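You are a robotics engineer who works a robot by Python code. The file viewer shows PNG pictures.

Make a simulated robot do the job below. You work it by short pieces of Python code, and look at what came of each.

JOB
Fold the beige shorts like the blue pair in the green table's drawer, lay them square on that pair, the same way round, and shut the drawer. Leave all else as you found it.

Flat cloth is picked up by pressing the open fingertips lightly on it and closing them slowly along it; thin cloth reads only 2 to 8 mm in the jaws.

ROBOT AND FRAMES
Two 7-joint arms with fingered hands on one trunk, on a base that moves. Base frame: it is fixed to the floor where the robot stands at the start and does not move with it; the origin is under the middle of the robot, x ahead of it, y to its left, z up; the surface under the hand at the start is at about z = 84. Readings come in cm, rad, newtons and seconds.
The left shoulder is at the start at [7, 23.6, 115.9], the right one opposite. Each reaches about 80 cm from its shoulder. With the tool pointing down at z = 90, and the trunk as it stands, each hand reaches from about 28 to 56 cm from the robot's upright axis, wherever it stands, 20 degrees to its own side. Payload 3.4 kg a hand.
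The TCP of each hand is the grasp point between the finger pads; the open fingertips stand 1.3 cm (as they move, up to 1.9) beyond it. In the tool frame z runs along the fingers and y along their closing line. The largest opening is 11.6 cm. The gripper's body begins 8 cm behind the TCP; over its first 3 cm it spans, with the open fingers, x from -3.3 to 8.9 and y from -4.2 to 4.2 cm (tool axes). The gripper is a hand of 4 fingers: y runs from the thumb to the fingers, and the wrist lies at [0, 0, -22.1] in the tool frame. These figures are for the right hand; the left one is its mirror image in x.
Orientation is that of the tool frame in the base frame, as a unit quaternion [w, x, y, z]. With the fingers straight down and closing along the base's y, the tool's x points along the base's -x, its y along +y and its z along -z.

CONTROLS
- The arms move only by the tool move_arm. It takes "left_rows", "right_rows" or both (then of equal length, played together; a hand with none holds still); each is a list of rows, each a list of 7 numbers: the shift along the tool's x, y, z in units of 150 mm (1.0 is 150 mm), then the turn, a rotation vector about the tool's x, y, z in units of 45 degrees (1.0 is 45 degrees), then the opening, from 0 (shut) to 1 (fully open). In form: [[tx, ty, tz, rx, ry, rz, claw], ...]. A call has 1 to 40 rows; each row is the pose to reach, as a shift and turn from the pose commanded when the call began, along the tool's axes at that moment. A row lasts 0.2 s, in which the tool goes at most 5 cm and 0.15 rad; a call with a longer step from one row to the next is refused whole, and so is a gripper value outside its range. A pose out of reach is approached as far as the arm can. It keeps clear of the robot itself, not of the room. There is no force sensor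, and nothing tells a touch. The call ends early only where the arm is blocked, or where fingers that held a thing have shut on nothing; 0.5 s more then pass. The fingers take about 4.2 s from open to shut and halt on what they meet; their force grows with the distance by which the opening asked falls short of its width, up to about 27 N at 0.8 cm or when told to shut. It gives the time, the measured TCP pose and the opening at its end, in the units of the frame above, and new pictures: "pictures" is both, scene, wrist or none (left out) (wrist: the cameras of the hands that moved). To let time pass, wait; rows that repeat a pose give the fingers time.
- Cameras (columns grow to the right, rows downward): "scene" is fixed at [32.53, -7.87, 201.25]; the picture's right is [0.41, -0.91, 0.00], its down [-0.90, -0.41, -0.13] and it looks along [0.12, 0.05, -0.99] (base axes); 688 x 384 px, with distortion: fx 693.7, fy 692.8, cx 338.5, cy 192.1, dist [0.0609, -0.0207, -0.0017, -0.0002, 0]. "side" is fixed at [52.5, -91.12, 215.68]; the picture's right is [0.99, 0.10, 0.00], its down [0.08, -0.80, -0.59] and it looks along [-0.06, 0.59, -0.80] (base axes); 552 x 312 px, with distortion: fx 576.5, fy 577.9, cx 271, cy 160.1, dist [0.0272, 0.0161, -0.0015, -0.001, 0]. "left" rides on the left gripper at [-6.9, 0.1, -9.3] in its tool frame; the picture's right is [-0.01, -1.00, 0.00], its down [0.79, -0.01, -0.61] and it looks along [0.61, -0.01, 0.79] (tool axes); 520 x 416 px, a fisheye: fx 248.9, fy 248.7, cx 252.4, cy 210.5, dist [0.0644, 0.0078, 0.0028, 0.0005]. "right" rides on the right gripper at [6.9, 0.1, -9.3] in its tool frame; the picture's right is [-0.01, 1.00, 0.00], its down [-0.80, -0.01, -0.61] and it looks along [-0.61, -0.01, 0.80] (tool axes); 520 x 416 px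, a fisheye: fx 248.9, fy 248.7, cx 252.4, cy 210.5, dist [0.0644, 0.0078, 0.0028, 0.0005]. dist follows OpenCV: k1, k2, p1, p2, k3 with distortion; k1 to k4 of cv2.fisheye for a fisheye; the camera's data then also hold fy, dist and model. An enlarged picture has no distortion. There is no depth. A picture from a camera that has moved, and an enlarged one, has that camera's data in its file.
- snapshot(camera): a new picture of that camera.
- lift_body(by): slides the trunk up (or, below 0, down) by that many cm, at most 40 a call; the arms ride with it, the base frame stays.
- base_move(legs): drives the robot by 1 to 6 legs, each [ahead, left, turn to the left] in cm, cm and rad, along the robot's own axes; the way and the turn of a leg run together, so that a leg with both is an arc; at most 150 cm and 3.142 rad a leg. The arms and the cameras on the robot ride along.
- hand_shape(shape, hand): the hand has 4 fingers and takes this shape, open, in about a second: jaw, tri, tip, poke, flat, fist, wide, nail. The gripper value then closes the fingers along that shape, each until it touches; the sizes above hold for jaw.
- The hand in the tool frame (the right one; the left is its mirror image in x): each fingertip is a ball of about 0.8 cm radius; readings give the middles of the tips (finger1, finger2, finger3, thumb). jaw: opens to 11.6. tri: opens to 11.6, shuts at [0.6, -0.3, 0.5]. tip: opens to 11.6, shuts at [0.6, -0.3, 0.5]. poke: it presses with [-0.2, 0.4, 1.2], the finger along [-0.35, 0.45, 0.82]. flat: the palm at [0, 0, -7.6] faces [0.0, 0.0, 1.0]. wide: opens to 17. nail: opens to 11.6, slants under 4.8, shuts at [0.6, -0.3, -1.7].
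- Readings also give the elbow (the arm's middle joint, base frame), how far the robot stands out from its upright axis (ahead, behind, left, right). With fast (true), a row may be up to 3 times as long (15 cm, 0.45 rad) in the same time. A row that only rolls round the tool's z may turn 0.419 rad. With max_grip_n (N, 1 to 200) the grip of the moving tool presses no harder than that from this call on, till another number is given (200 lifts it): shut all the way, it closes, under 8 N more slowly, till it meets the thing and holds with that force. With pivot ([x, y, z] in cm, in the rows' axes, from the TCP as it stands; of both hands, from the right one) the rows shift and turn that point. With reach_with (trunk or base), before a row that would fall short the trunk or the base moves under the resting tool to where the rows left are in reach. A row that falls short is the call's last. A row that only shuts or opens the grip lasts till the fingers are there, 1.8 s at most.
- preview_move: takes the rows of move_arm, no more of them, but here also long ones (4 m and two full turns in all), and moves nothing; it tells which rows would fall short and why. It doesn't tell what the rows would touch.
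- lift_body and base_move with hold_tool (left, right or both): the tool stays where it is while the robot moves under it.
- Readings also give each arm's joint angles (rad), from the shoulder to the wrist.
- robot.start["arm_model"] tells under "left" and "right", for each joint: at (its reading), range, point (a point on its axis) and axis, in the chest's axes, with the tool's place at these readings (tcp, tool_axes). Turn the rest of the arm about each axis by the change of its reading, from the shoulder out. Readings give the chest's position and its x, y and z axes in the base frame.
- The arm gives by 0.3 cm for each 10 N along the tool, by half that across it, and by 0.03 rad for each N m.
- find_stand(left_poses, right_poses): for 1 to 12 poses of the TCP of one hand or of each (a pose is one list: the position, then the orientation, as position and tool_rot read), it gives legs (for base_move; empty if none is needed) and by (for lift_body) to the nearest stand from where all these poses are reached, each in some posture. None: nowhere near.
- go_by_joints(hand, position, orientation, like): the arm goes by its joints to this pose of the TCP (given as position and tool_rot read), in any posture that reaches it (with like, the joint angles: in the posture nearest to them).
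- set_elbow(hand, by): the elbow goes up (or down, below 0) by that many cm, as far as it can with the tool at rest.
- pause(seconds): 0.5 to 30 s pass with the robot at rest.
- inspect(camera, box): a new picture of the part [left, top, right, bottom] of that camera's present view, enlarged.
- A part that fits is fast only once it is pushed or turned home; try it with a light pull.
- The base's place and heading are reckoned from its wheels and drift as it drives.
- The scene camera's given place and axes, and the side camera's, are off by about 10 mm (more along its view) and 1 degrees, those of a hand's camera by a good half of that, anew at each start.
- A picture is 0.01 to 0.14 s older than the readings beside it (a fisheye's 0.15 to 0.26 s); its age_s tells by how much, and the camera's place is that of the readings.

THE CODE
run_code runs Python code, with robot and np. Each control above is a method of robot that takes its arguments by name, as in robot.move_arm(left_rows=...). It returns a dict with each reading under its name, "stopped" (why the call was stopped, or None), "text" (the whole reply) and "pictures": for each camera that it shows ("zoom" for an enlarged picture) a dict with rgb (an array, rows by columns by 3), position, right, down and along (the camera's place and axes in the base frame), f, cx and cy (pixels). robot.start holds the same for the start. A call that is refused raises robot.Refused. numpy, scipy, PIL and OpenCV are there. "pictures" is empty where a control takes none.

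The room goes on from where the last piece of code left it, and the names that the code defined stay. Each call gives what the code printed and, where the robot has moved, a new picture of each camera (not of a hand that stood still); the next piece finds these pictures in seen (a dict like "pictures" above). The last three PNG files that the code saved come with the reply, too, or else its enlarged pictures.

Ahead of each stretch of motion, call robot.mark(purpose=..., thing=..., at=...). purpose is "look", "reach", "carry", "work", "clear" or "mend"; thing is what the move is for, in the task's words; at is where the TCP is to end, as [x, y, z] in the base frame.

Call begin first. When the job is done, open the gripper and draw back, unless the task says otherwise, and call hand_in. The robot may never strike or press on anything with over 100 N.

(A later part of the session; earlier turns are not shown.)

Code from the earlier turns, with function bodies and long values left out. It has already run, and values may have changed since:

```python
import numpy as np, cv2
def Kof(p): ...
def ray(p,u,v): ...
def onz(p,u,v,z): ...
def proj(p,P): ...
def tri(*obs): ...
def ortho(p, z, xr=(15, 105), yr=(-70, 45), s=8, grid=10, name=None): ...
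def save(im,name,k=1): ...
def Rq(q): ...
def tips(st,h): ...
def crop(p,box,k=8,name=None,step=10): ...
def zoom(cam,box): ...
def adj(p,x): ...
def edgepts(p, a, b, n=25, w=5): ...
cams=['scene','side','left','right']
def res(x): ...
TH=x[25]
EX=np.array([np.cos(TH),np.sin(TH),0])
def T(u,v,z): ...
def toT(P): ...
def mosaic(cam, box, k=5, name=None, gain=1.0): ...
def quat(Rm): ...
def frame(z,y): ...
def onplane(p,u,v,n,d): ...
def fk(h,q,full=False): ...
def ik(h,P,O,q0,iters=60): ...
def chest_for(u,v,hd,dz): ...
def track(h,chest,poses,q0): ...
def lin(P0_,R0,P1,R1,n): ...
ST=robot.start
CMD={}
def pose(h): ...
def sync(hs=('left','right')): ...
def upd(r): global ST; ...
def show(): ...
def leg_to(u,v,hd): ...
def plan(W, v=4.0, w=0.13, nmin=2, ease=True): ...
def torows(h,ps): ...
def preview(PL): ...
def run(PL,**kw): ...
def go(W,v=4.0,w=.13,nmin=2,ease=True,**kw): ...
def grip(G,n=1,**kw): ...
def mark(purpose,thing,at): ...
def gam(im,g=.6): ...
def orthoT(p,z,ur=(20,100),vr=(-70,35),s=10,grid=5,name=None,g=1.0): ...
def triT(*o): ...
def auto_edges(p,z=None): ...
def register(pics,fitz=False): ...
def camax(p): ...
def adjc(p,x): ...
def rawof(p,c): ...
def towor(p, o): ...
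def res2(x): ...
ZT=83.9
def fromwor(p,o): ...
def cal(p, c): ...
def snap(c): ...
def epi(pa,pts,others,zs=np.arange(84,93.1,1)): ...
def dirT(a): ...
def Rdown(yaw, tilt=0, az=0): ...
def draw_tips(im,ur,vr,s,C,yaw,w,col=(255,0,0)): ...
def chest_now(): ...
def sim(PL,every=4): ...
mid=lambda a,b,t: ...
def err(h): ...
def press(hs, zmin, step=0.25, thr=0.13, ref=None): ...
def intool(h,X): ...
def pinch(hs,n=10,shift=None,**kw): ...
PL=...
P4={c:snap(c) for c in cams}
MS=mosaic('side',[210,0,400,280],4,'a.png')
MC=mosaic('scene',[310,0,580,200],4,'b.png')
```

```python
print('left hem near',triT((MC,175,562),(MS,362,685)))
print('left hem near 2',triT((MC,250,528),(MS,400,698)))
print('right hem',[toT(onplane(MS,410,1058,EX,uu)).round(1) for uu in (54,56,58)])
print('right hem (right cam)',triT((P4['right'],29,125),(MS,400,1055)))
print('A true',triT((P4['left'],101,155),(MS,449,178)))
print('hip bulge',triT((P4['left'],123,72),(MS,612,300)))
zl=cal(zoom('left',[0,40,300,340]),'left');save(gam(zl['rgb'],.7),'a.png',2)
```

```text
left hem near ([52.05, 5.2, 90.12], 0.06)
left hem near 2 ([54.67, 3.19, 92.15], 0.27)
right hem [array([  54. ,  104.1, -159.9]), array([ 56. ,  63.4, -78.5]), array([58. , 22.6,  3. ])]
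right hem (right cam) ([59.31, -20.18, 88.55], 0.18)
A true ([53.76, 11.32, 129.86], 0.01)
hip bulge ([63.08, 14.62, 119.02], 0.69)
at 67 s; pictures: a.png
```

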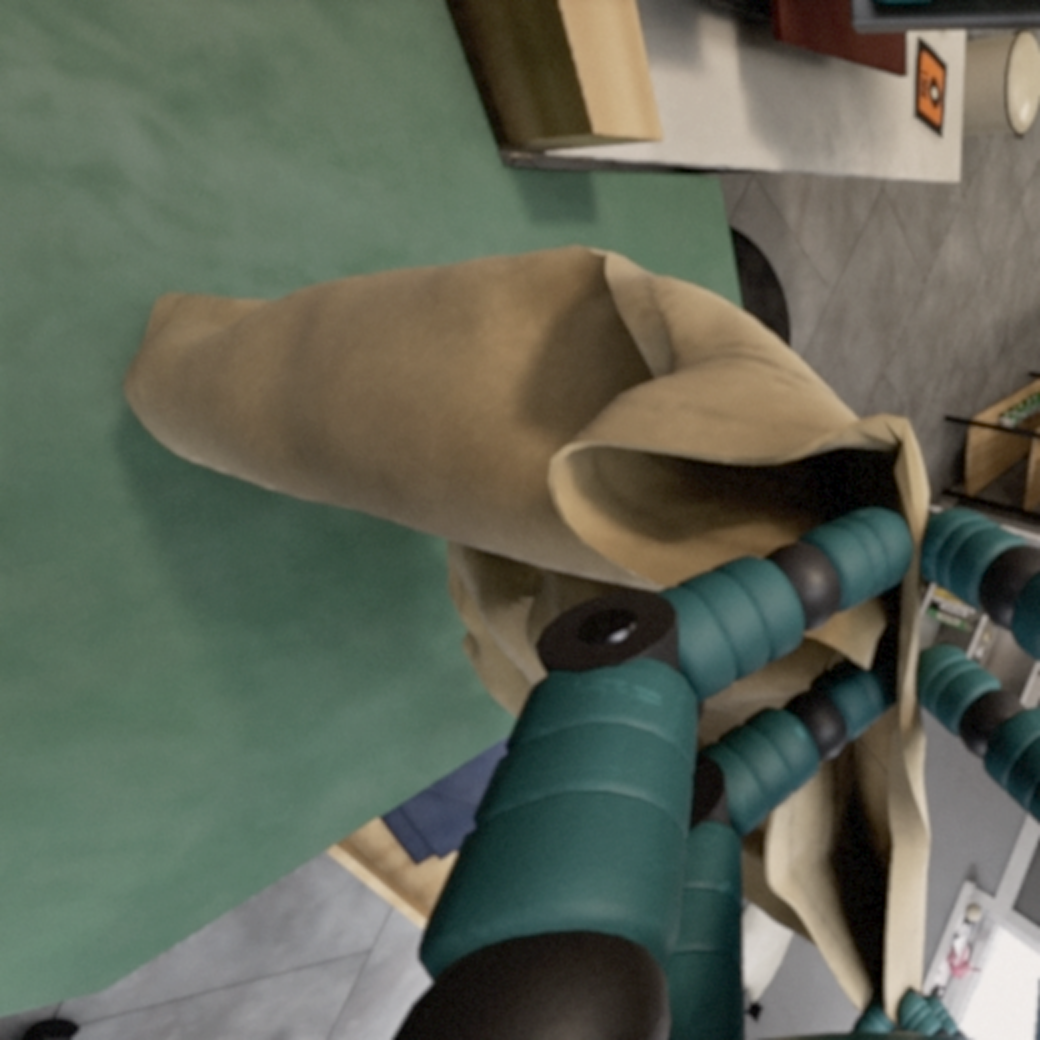

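```python
def lay_ways(shift=np.zeros(3)):
    c0=(CMD['left'][0]+CMD['right'][0])/2+shift;c1=T(48.6,22,135.5);Wl=[];Wr=[]
    for t in (.33,.66,1.):
        c=c0+(c1-c0)*t;d=dirT(90-90*t)
        Wl.append((c+12.4*d,Rdown(180-90*t,58-10*t,0),0.));Wr.append((c-12.4*d,Rdown(20-90*t,58-8*t,15+15*t),0.))
    L2=[];R2=[]
    for vv,z,tl,al,tr,ar in ((19,130,47,0,48,30),(6,116,42,-5,38,25),(-9,100.5,40,-20,25,20),(-22,88,45,-35,15,20)):
        L2.append((T(61,vv,z+.5),Rdown(90,tl,al),0.));R2.append((T(36.2,vv,z),Rdown(-70,tr,ar),0.))
    return Wl+L2,Wr+R2
for (bu,bv,dz) in ((-.5,-3.6,0),(4,3,0),(5,6,0)):
    sh=T(bu+.5,bv+3.6,dz);ch=chest_for(bu,bv,TH,dz);print('base',bu,bv,dz)
    for h,ws in zip(('left','right'),lay_ways(sh)):
        P,Rm=pose(h);P=P+sh;poses=[]
        for p,r,g in ws: poses+=lin(P,Rm,p,r,4);P,Rm=p,r
        o=track(h,ch,poses,ST[h+'_joint angles'])
        for i in (7,11,19,23,27): q,e,el,d=o[i];print(' ',h,toT(poses[i][0]).round(0),q.round(2),round(e,2),'elb',toT(el).round(0),'wr',toT(poses[i][0]-22.1*poses[i][1].as_matrix()[:,2]).round(0),round(d))
```

```text
base -0.5 -3.6 0
  left [ 62.  20. 136.] [ 2.44  0.6  -1.82  1.18 -1.49  1.32 -0.46] 0.0 elb [ 23.  33. 134.] wr [ 45.  20. 150.] 51
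  left [ 61.  22. 136.] [ 2.44  0.64 -1.8   1.17 -1.46  1.39 -1.06] 0.0 elb [ 22.  34. 133.] wr [ 45.  22. 150.] 51
  left [ 61.   6. 116.] [ 2.23  0.5  -1.91  1.56 -1.6   1.15 -0.48] 0.0 elb [ 27.  31. 131.] wr [ 46.   7. 133.] 45
  left [ 61.  -9. 101.] [ 1.93  0.15 -1.97  1.41 -1.78  0.88 -0.14] 0.01 elb [ 33.  22. 124.] wr [ 48.  -4. 118.] 48
  left [ 61. -22.  88.] [ 1.55 -0.24 -2.02  0.9  -1.94  0.58 -0.05] 0.0 elb [ 33.  11. 114.] wr [ 48. -13. 104.] 54
  right [ 41.   7. 136.] [ 2.46  0.16 -1.36  1.48  1.65 -1.46  2.18] 0.0 elb [ 23. -29. 138.] wr [ 25.  -1. 149.] 46
  right [ 36.  22. 136.] [ 2.72 -0.35 -1.57  0.91  2.02 -1.29  2.66] 0.37 elb [ 17. -15. 138.] wr [ 22.  14. 150.] 54
  right [ 36.   6. 116.] [ 2.75  0.16 -1.87  1.97  2.02 -0.94  2.95] 0.01 elb [ 18. -29. 141.] wr [ 24.   0. 133.] 37
  right [ 36.  -9. 100.] [ 2.73  0.36 -2.33  2.41  1.8  -0.66  2.95] 0.02 elb [ 19. -35. 139.] wr [ 27. -12. 121.] 26
  right [ 36. -22.  88.] [ 2.21  0.98 -2.5   2.44  1.24 -0.94  2.68] 0.02 elb [ 21. -49. 124.] wr [ 31. -24. 109.] 25
base 4 3 0
  left [ 64.  22. 136.] [ 2.49  0.58 -1.81  1.31 -1.5   1.36 -0.31] 0.0 elb [ 26.  39. 135.] wr [ 46.  22. 150.] 49
  left [ 61.  22. 136.] [ 2.51  0.62 -1.79  1.38 -1.46  1.44 -0.83] 0.02 elb [ 26.  40. 135.] wr [ 45.  22. 150.] 48
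  left [ 61.   6. 116.] [ 2.28  0.37 -1.88  1.64 -1.59  1.2  -0.28] 0.0 elb [ 32.  34. 133.] wr [ 46.   7. 133.] 44
  left [ 61.  -9. 101.] [ 1.97 -0.03 -1.96  1.4  -1.78  0.94  0.03] 0.01 elb [ 37.  23. 125.] wr [ 48.  -4. 118.] 48
  left [ 61. -22.  88.] [ 1.26 -0.35 -1.57  0.83 -2.42  0.83 -0.13] 0.46 elb [ 35.  15. 108.] wr [ 48. -13. 104.] 55
  right [ 42.   9. 136.] [ 2.49  0.32 -1.32  1.67  1.71 -1.49  2.22] 0.0 elb [ 27. -26. 138.] wr [ 26.   2. 149.] 43
  right [ 36.  22. 136.] [ 2.61 -0.1  -1.31  1.32  1.79 -1.46  2.87] 0.0 elb [ 24. -15. 140.] wr [ 22.  14. 150.] 49
  right [ 36.   6. 116.] [ 2.92  0.4  -1.88  2.26  2.11 -0.92  2.95] 0.05 elb [ 18. -29. 141.] wr [ 24.   0. 133.] 30
  right [ 36.  -9. 100.] [ 2.73  0.61 -2.35  2.46  1.95 -0.88  2.68] 3.95 elb [ 22. -35. 137.] wr [ 27. -12. 121.] 25
  right [ 36. -22.  88.] [ 2.22  1.48 -2.52  2.46  1.3  -1.17  2.21] 2.63 elb [ 16. -48. 117.] wr [ 31. -24. 109.] 25
base 5 6 0
  left [ 64.  23. 136.] [ 2.49  0.54 -1.8   1.33 -1.49  1.37 -0.26] 0.0 elb [ 28.  42. 135.] wr [ 47.  23. 150.] 49
  left [ 61.  22. 136.] [ 2.52  0.56 -1.77  1.4  -1.45  1.45 -0.76] 0.02 elb [ 27.  42. 136.] wr [ 45.  22. 150.] 48
  left [ 61.   6. 116.] [ 2.29  0.28 -1.87  1.6  -1.58  1.22 -0.23] 0.0 elb [ 33.  35. 133.] wr [ 46.   7. 133.] 44
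  left [ 61.  -9. 101.] [ 1.97 -0.13 -1.96  1.32 -1.75  0.95  0.04] 0.01 elb [ 37.  24. 125.] wr [ 48.  -4. 118.] 49
  left [ 61. -22.  88.] [ 1.17 -0.35 -1.47  0.83 -2.54  0.87 -0.14] 3.43 elb [ 35.  18. 107.] wr [ 48. -13. 104.] 55
  right [ 43.  10. 136.] [ 2.5   0.39 -1.31  1.73  1.74 -1.5   2.22] 0.0 elb [ 27. -25. 137.] wr [ 27.   3. 149.] 42
  right [ 36.  22. 136.] [ 2.62  0.02 -1.3   1.46  1.82 -1.47  2.9 ] 0.0 elb [ 25. -15. 140.] wr [ 22.  14. 150.] 47
  right [ 36.   6. 116.] [ 2.91  0.54 -1.86  2.35  2.09 -0.98  2.95] 0.0 elb [ 19. -29. 140.] wr [ 24.   0. 133.] 28
  right [ 36.  -9. 100.] [ 2.73  0.78 -2.4   2.46  1.97 -0.99  2.53] 5.3 elb [ 22. -35. 134.] wr [ 27. -12. 121.] 25
  right [ 36. -22.  88.] [ 2.27  1.75 -2.52  2.46  1.28 -1.3   1.99] 2.76 elb [ 11. -45. 112.] wr [ 31. -24. 109.] 25
at 67 s; pictures: none, as the robot has not moved
```

```python
UR,UL=37.5,62.2
c0=(CMD['left'][0]+CMD['right'][0])/2;c1=T((UR+UL)/2,20,135.5);Wl=[];Wr=[]
for t in (.33,.66,1.):
    c=c0+(c1-c0)*t;d=dirT(90-90*t)
    Wl.append((c+12.35*d,Rdown(180-80*t,58-6*t,0),0.));Wr.append((c-12.35*d,Rdown(20-75*t,58-6*t,15+20*t),0.))
L2=[];R2=[]
for vv,z,tl,al,tr,ar in ((17.5,130,51,0,50,35),(5,116,46,-8,40,30),(-10,101,48,-25,27,25),(-25,88.5,56,-40,15,20)):
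    L2.append((T(UL,vv,z+1),Rdown(100,tl,al),0.));R2.append((T(UR,vv,z-.5),Rdown(-57,tr,ar),0.))
PL=plan({'left':Wl+L2,'right':Wr+R2},v=4.2);print(len(PL['left']));sim(PL);preview(PL)
```

```text
29
left 3 [ 60.  14. 137.] [ 2.49  0.57 -1.82  1.33 -1.56  1.27  0.37] err 0.0 elb [ 22.  32. 135.] 49
left 7 [ 63.  18. 136.] [ 2.43  0.58 -1.82  1.2  -1.53  1.26 -0.27] err 0.0 elb [ 23.  32. 134.] 51
left 11 [ 62.  20. 136.] [ 2.43  0.62 -1.82  1.2  -1.51  1.3  -0.76] err 0.0 elb [ 22.  33. 133.] 51
left 15 [ 62.  13. 125.] [ 2.33  0.63 -1.88  1.5  -1.59  1.17 -0.5 ] err 0.0 elb [ 24.  34. 132.] 46
left 19 [ 62.   1. 113.] [ 2.15  0.44 -1.93  1.58 -1.72  0.98 -0.14] err 0.0 elb [ 29.  29. 129.] 45
left 23 [ 62. -11. 101.] [ 1.89  0.17 -1.98  1.44 -1.99  0.73  0.2 ] err 0.0 elb [ 33.  22. 123.] 47
left 27 [ 62. -24.  91.] [ 1.53 -0.19 -2.    0.95 -2.26  0.45  0.39] err 0.02 elb [ 33.  12. 114.] 54
left 28 [ 62. -25.  90.] [ 1.48 -0.25 -2.    0.85 -2.25  0.4   0.37] err 0.01 elb [ 32.  11. 112.] 55
right 3 [ 50.  -8. 137.] [ 2.34  0.56 -1.4   1.63  1.57 -1.4   1.22] err 0.0 elb [ 24. -39. 133.] 44
right 7 [ 42.   5. 136.] [ 2.42  0.25 -1.35  1.55  1.64 -1.41  1.96] err 0.0 elb [ 24. -32. 137.] 45
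right 11 [ 38.  20. 136.] [ 2.5  -0.24 -1.33  1.06  1.68 -1.37  2.42] err 0.0 elb [ 21. -18. 137.] 53
right 15 [ 38.  13. 123.] [ 2.34  0.07 -1.45  1.69  1.62 -1.29  2.78] err 0.0 elb [ 26. -26. 135.] 43
right 19 [ 37.   1. 111.] [ 2.21  0.42 -1.6   2.17  1.56 -1.25  2.84] err 0.0 elb [ 28. -36. 131.] 32
right 23 [ 38. -11. 100.] [ 2.06  0.8  -1.87  2.43  1.4  -1.19  2.69] err 0.0 elb [ 26. -45. 125.] 26
right 27 [ 38. -24.  89.] [ 1.93  1.19 -2.17  2.42  1.23 -1.12  2.28] err 0.0 elb [ 19. -52. 119.] 26
right 28 [ 37. -25.  88.] [ 1.92  1.23 -2.19  2.4   1.22 -1.12  2.23] err 0.0 elb [ 18. -52. 118.] 26
every row is in reach
left fingertips at the last pose, as now bent (base frame): [[60.2, -31.4, 90.3], [57.3, -32.3, 88.0], [57.1, -33.7, 88.9], [60.0, -32.7, 91.0]]
right fingertips at the last pose, as now bent (base frame): [[36.1, -29.0, 88.4], [33.0, -30.9, 87.2], [32.3, -29.6, 87.2], [35.5, -27.9, 88.2]]
at 67 s; pictures: scene, side
```

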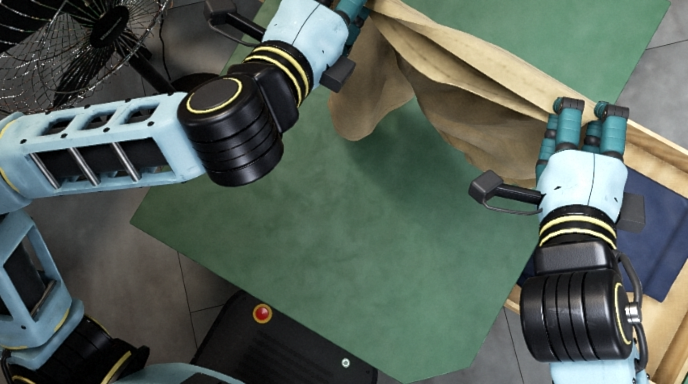

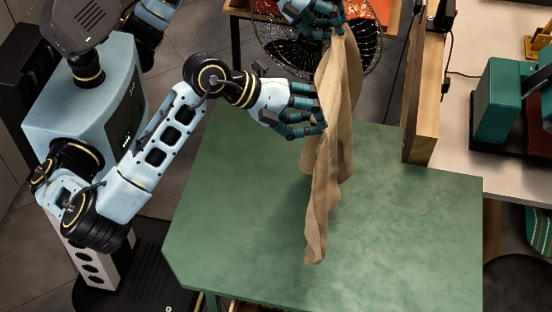

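```python
UR,UL=37.8,61.9
Wl=[];Wr=[]
for t in (.33,.66,1.):
    c=c0+(c1-c0)*t;d=dirT(90-90*t)
    Wl.append((c+12.05*d,Rdown(180-80*t,58-6*t,0),0.));Wr.append((c-12.05*d,Rdown(20-75*t,58-6*t,15+20*t),0.))
mark('carry','the beige shorts',c1)
go({'left':Wl,'right':Wr},v=3.0,w=.1,pictures='wrist');show()
MS=mosaic('side',[170,0,400,220],4,'a.png')
```

```text
left T [ 61.78  20.08 135.51] cmd-err [-0.12  0.08  0.01] rot-err 0.003 w 1.36 q [2.44, 0.64, -1.79, 1.24, -1.52, 1.32, -0.81] elb [ 22.  34. 133.]
right T [ 37.91  20.02 135.38] cmd-err [ 0.11  0.02 -0.12] rot-err 0.008 w 0.97 q [2.5, -0.26, -1.33, 1.04, 1.68, -1.36, 2.48] elb [ 21. -18. 137.]
base [-0.5 -3.6] 0.006 chest z 115.74 t 70.8
at 72 s; pictures: scene, right, left, side, a.png
```

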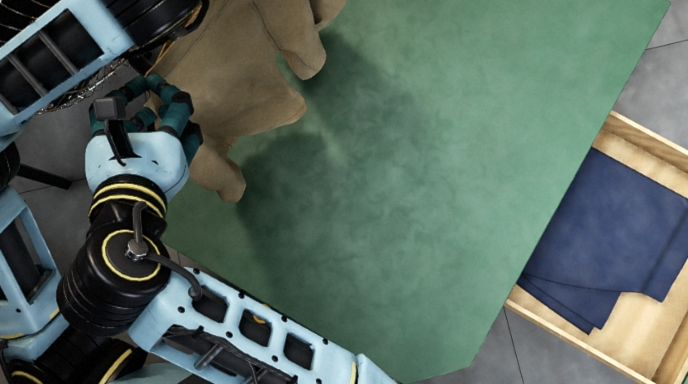

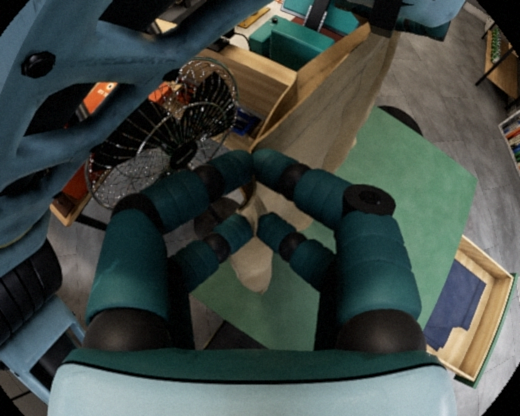

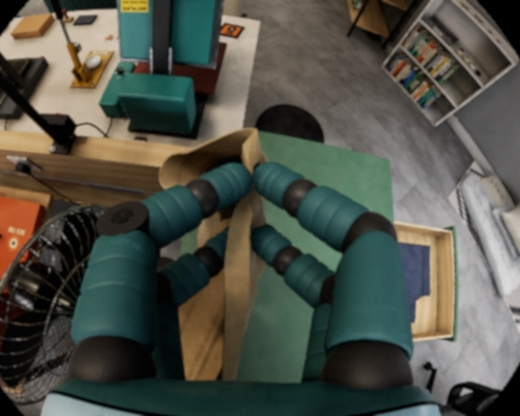

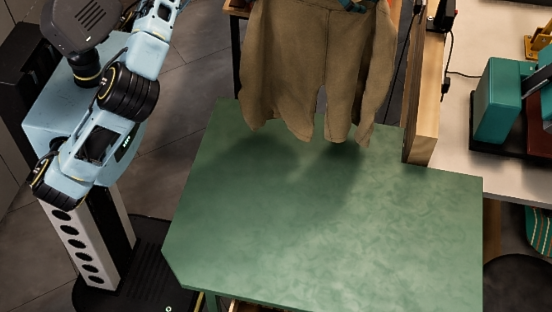

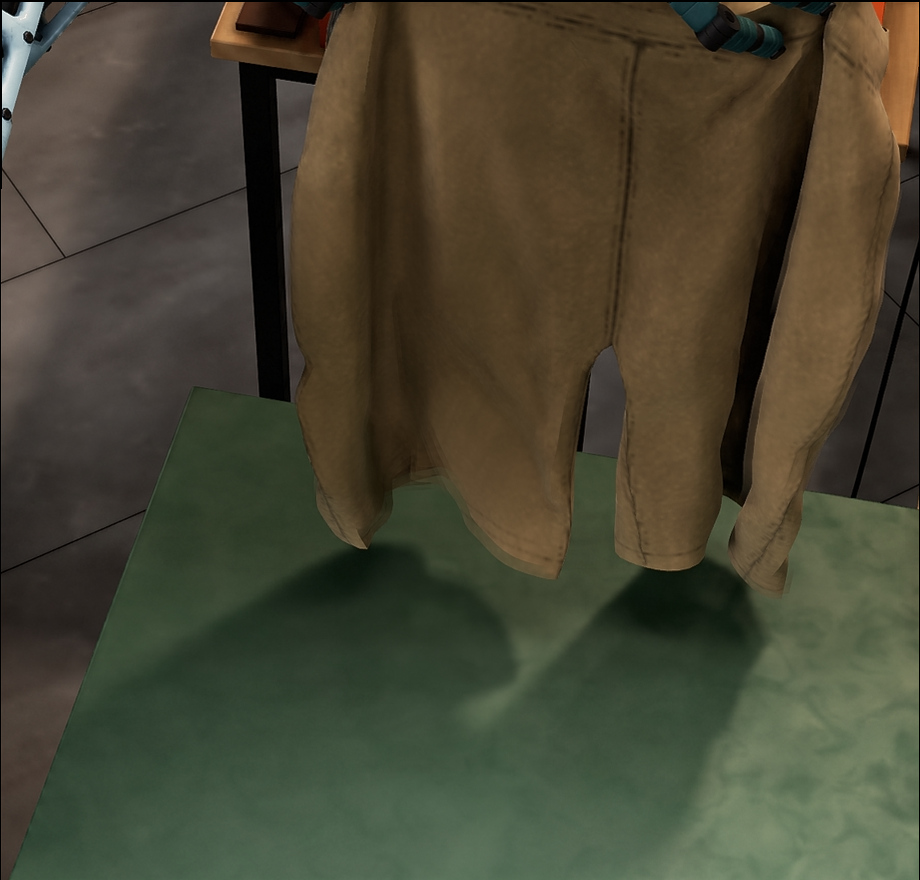

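```python
L2=[];R2=[]
for vv,z,tl,al,tr,ar in ((17.5,130,51,0,50,35),(5,116,46,-8,40,30),(-10,101,48,-25,27,25),(-24.5,88.5,56,-40,15,20)):
    L2.append((T(UL,vv,z+1),Rdown(100,tl,al),0.));R2.append((T(UR,vv,z-.8),Rdown(-57,tr,ar),0.))
mark('work','the beige shorts',T(50,-24.5,88.5))
go({'left':L2,'right':R2},v=3.2,pictures='wrist');show()
def look(z=None,ur=(15,90),vr=(-38,36),s=12,box=None,sidebox=None,name='a.png'):
    global MC,MS
    MC=mosaic('scene',box or [130,0,620,384],2.2);orthoT(MC,z or ZT+.6,ur,vr,s,name=name)
    MS=mosaic('side',sidebox or [170,85,420,305],4,'b.png')
look()
```

```text
left T [ 61.82 -24.45  89.53] cmd-err [-0.08  0.05  0.03] rot-err 0.005 w 1.29 q [1.48, -0.19, -1.96, 0.95, -2.36, 0.45, 0.43] elb [ 33.  12. 112.]
right T [ 37.87 -24.6   87.67] cmd-err [ 0.07 -0.1  -0.03] rot-err 0.006 w 0.9 q [1.87, 1.21, -2.14, 2.4, 1.2, -1.12, 2.26] elb [ 18. -52. 118.]
base [-0.5 -3.6] 0.006 chest z 115.84 t 77.6
at 78 s; pictures: scene, right, left, side, a.png, b.png
```

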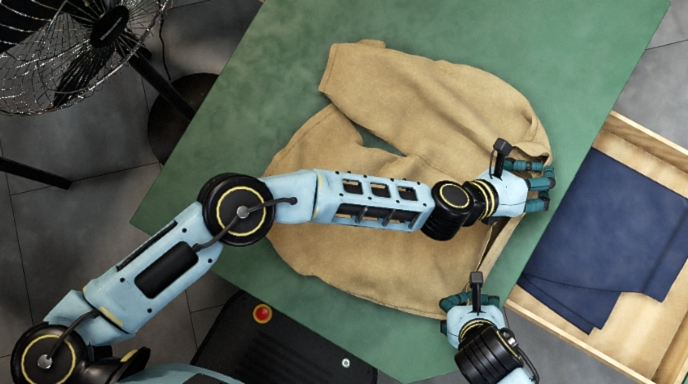

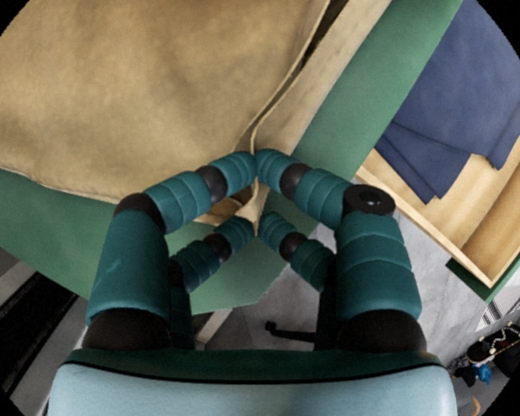

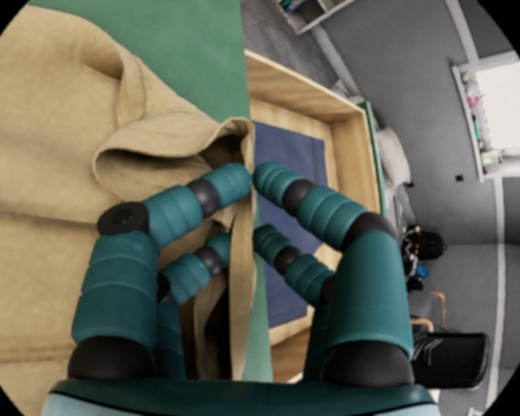

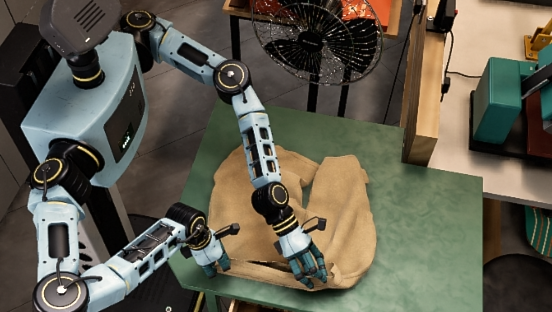

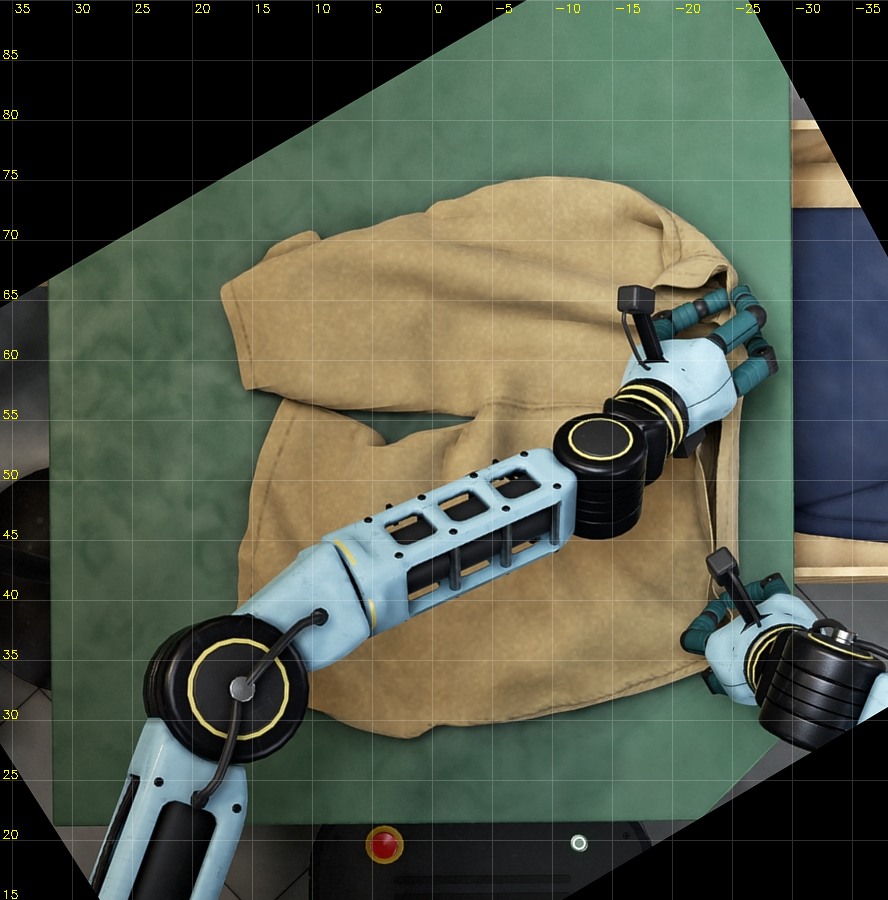

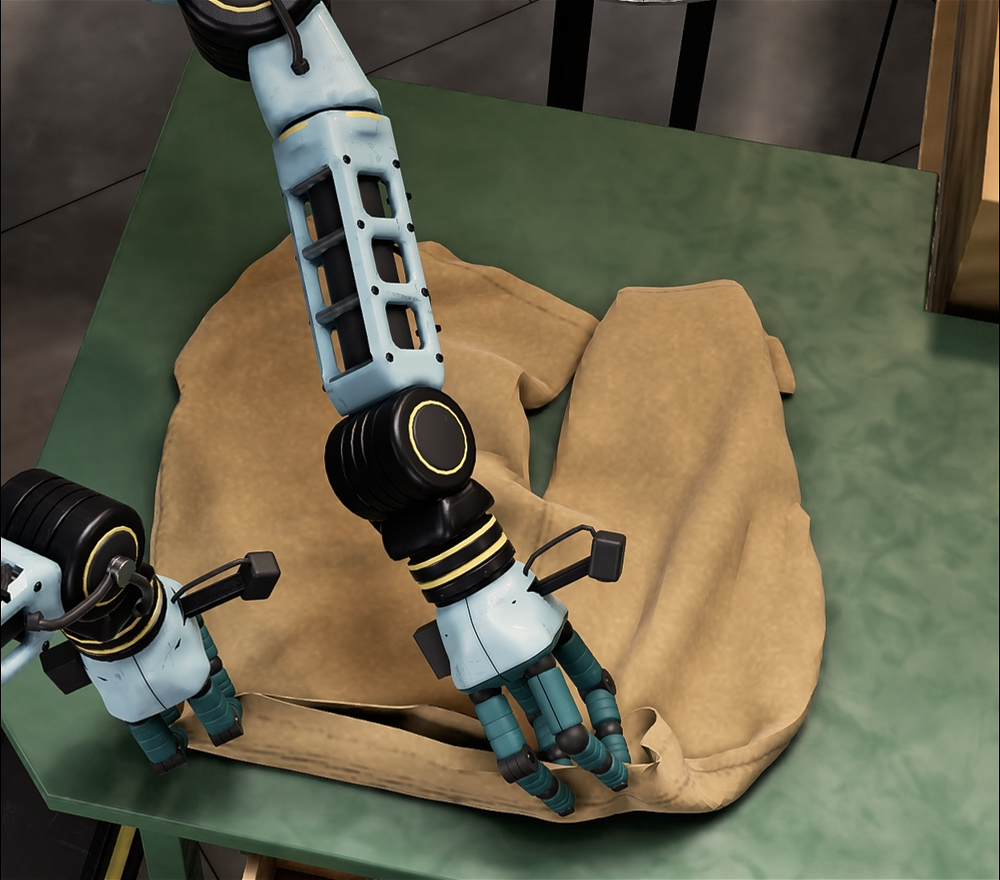

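```python
mark('clear','the beige shorts',T(45,-24,100))
go({'left':[(T(UL,-25.5,88.3),Rdown(100,56,-40),0.)],'right':[(T(UR-.3,-25.6,86.2),Rdown(-57,8,20),0.)]},v=1.2)
grip({'left':.25,'right':.28})
PL=plan({'left':[(T(59.5,-25,94),Rdown(100,54,-38),.3),(T(52,-5,103),Rdown(115,25,-20),.38),(T(42,18,100),Rdown(135,0,0),.42)],
         'right':[(T(37.5,-26,92),Rdown(-55,8,20),.3),(T(41,-30,98),Rdown(-35,8,10),.38),(T(46,-31,101),Rdown(-15,8,0),.42)]},v=4.2)
sim(PL);run(PL,pictures='wrist');show();look()
```

```text
left 3 [ 57. -20.  99.] [ 1.77 -0.04 -1.85  1.31 -1.95  0.84  0.31] err 0.01 elb [ 33.  16. 120.] 49
left 7 [ 52.  -5. 103.] [ 1.94  0.33 -1.78  1.65 -1.6   1.2   0.21] err 0.0 elb [ 31.  26. 125.] 43
left 11 [ 46.  10. 102.] [ 2.    0.76 -1.81  1.91 -1.38  1.43  0.21] err 0.0 elb [ 26.  36. 124.] 38
left 14 [ 42.  18. 100.] [ 2.01  1.   -1.87  1.99 -1.33  1.54  0.17] err 0.0 elb [ 22.  41. 122.] 36
right 3 [ 38. -27.  95.] [ 2.04  1.24 -2.02  2.3   1.58 -1.36  1.88] err 0.0 elb [ 17. -53. 120.] 29
right 7 [ 41. -30.  98.] [ 2.08  1.24 -1.99  2.18  1.65 -1.44  1.53] err 0.0 elb [ 17. -53. 120.] 32
right 11 [ 44. -31. 100.] [ 2.1   1.17 -1.96  2.04  1.7  -1.47  1.22] err 0.0 elb [ 19. -52. 121.] 35
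right 14 [ 46. -31. 101.] [ 2.09  1.11 -1.95  1.95  1.71 -1.48  1.07] err 0.01 elb [ 20. -51. 122.] 37
left T [ 41.89  18.04 100.05] cmd-err [-0.11  0.04  0.05] rot-err 0.003 w 4.78 q [2.02, 1.0, -1.87, 2.01, -1.33, 1.55, 0.18] elb [ 22.  41. 122.]
right T [ 46.   -31.03 100.96] cmd-err [ 0.   -0.03 -0.04] rot-err 0.004 w 4.76 q [2.08, 1.12, -1.94, 1.96, 1.7, -1.48, 1.08] elb [ 20. -51. 122.]
base [-0.5 -3.6] 0.006 chest z 115.83 t 84.6
at 85 s; pictures: scene, right, left, side, a.png, b.png
```

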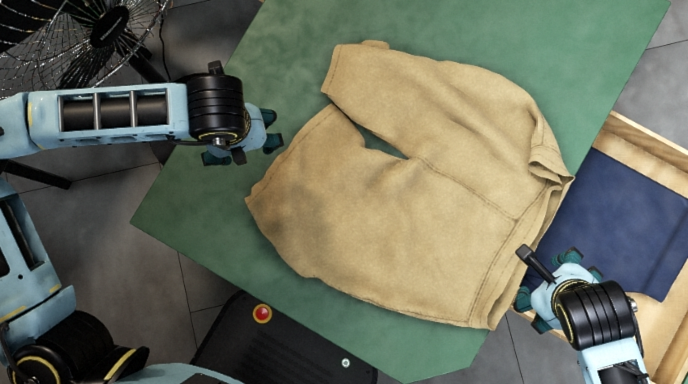

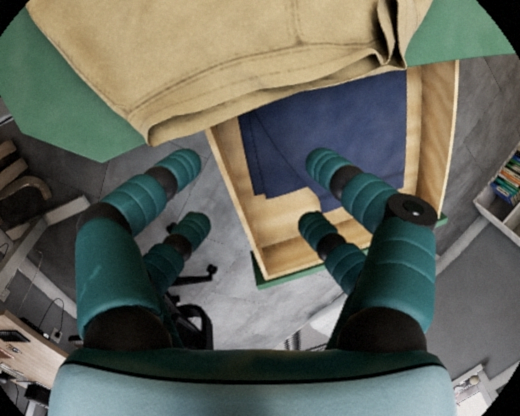

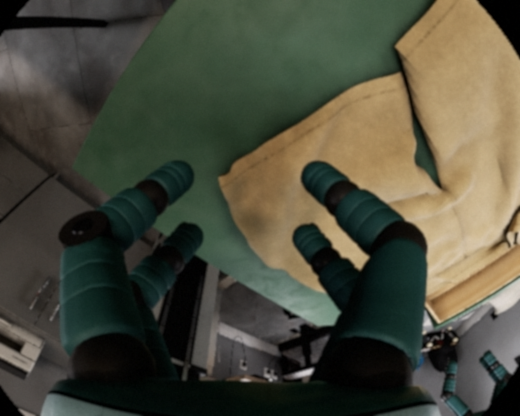

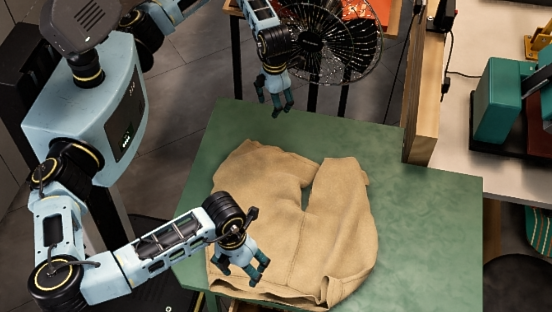

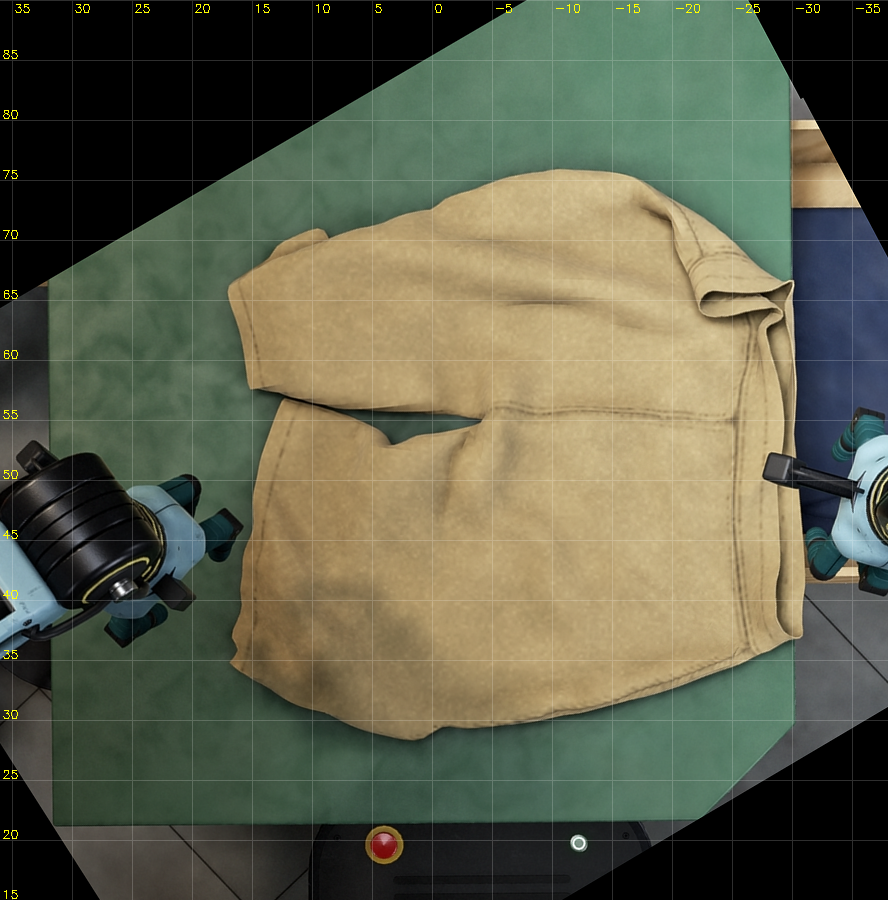

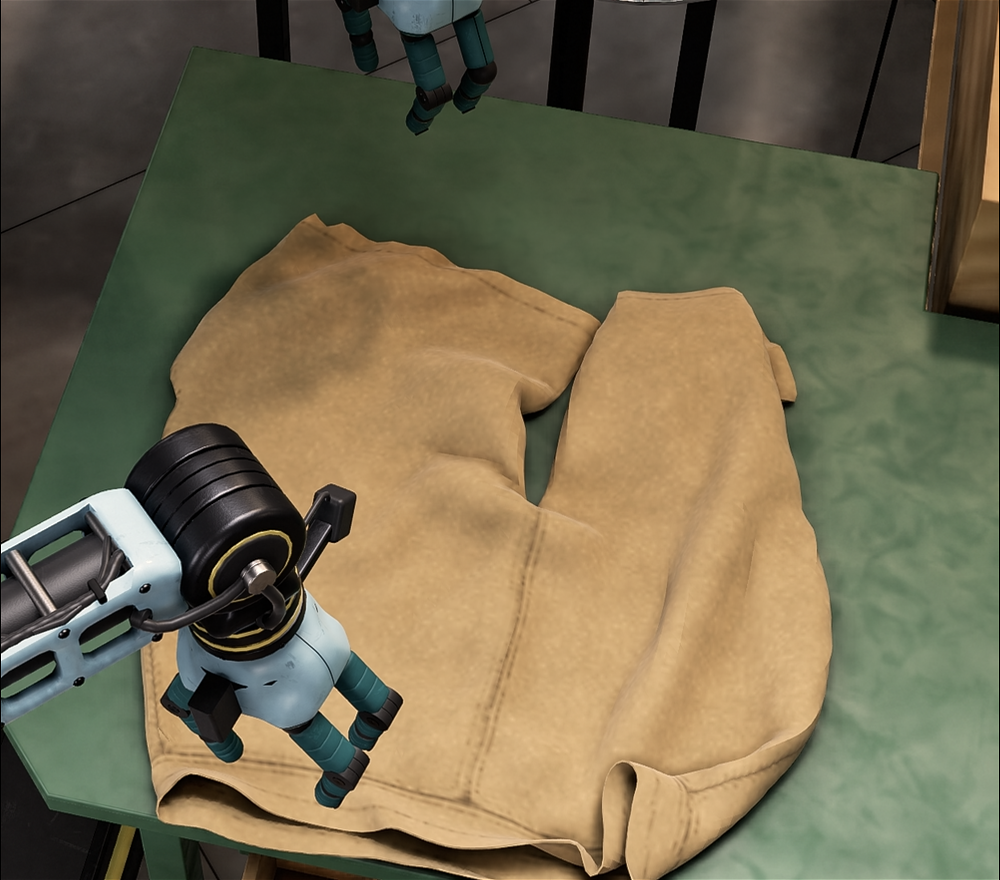

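```python
S1=mosaic('scene',[225,90,385,300],5);S2=mosaic('scene',[310,25,600,200],4)
orthoT(S1,ZT+.8,(22,62),(-8,24),24,grid=2,name='a.png');orthoT(S2,ZT+1.2,(54,80),(-34,22),24,grid=2,name='b.png')
zl=cal(zoom('left',[170,110,380,320]),'left');save(gam(zl['rgb'],1.1),'c.png',2)
```

```text
at 85 s; pictures: a.png, b.png, c.png
```

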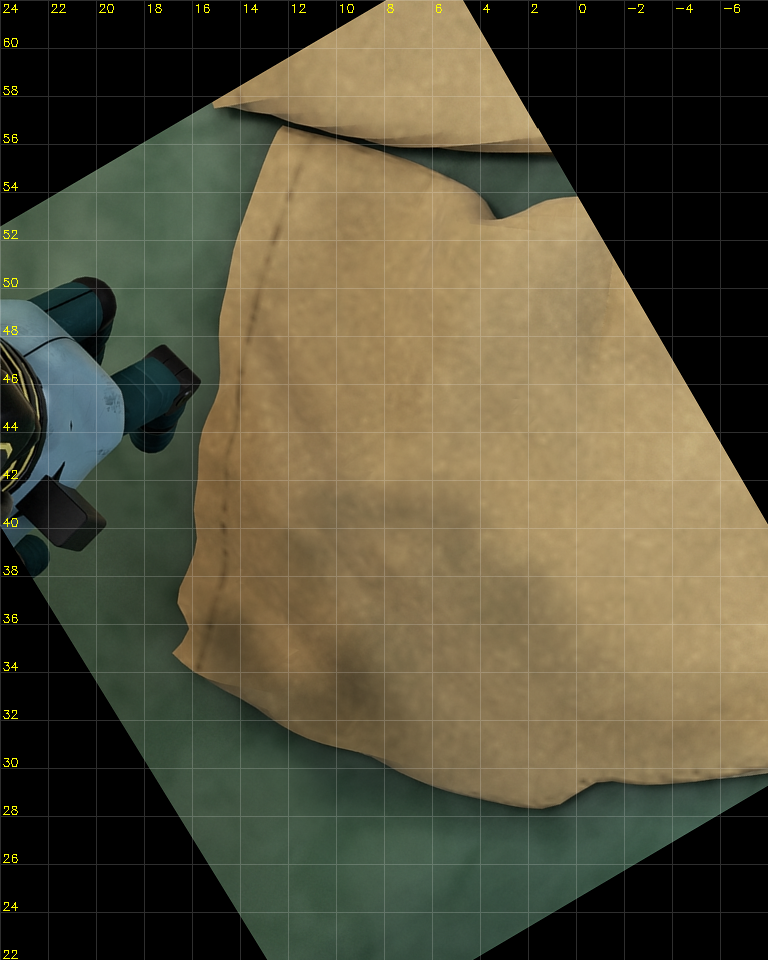

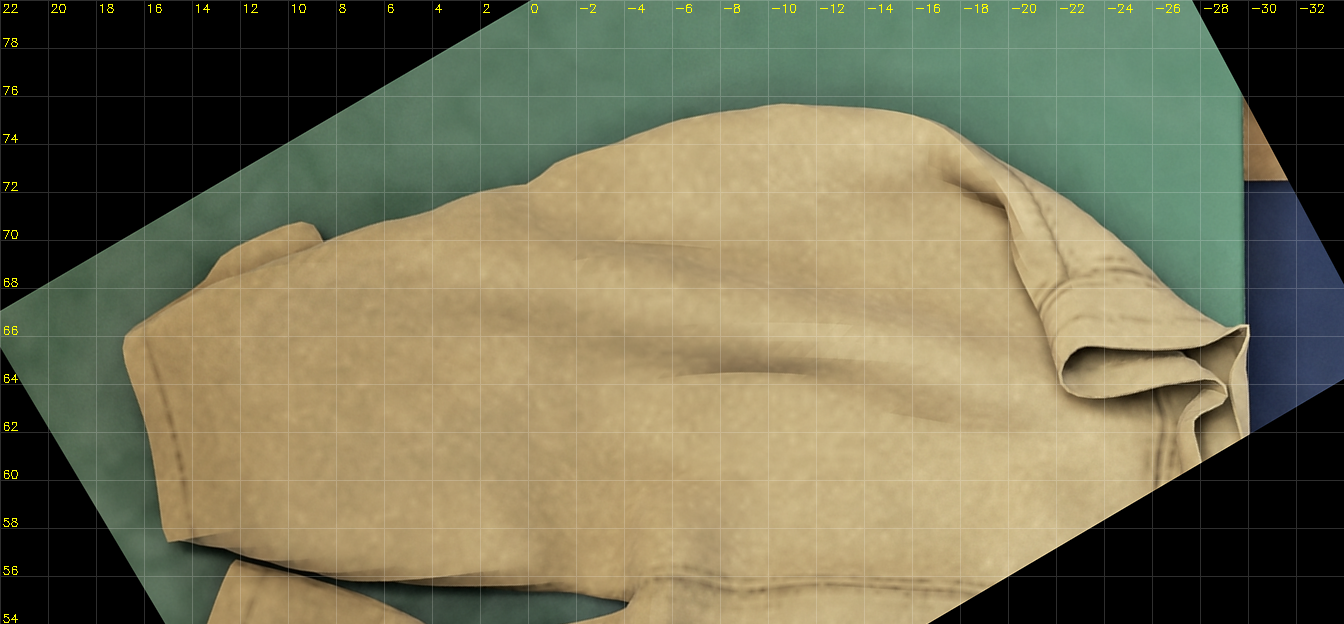

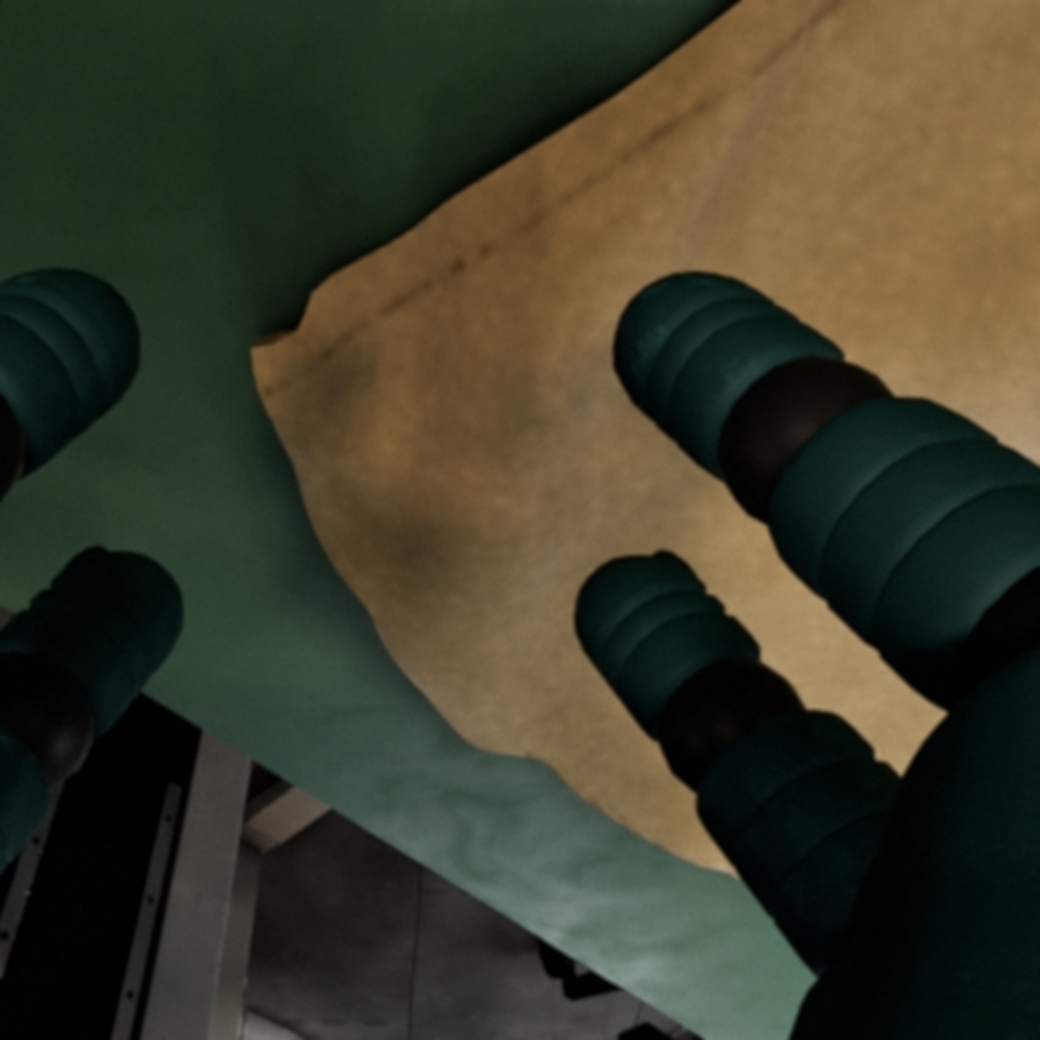

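```python
Z1=cal(zoom('scene',[490,135,605,199]),'scene');Z2=cal(zoom('side',[300,260,392,312]),'side')
Z3=cal(zoom('scene',[315,20,430,84]),'scene');Z4=cal(zoom('side',[310,145,402,197]),'side')
def vst(*ims):
    W=max(i.shape[1] for i in ims);return np.vstack([np.pad(i,((0,0),(0,W-i.shape[1]),(0,0))) for i in ims])
save(vst(Z1['rgb'],Z2['rgb']),'a.png',2);save(vst(Z3['rgb'],Z4['rgb']),'b.png',2)
Z5=cal(zoom('right',[330,0,460,104]),'right');save(Z5['rgb'],'c.png',2)
```

```text
at 85 s; pictures: a.png, b.png, c.png
```

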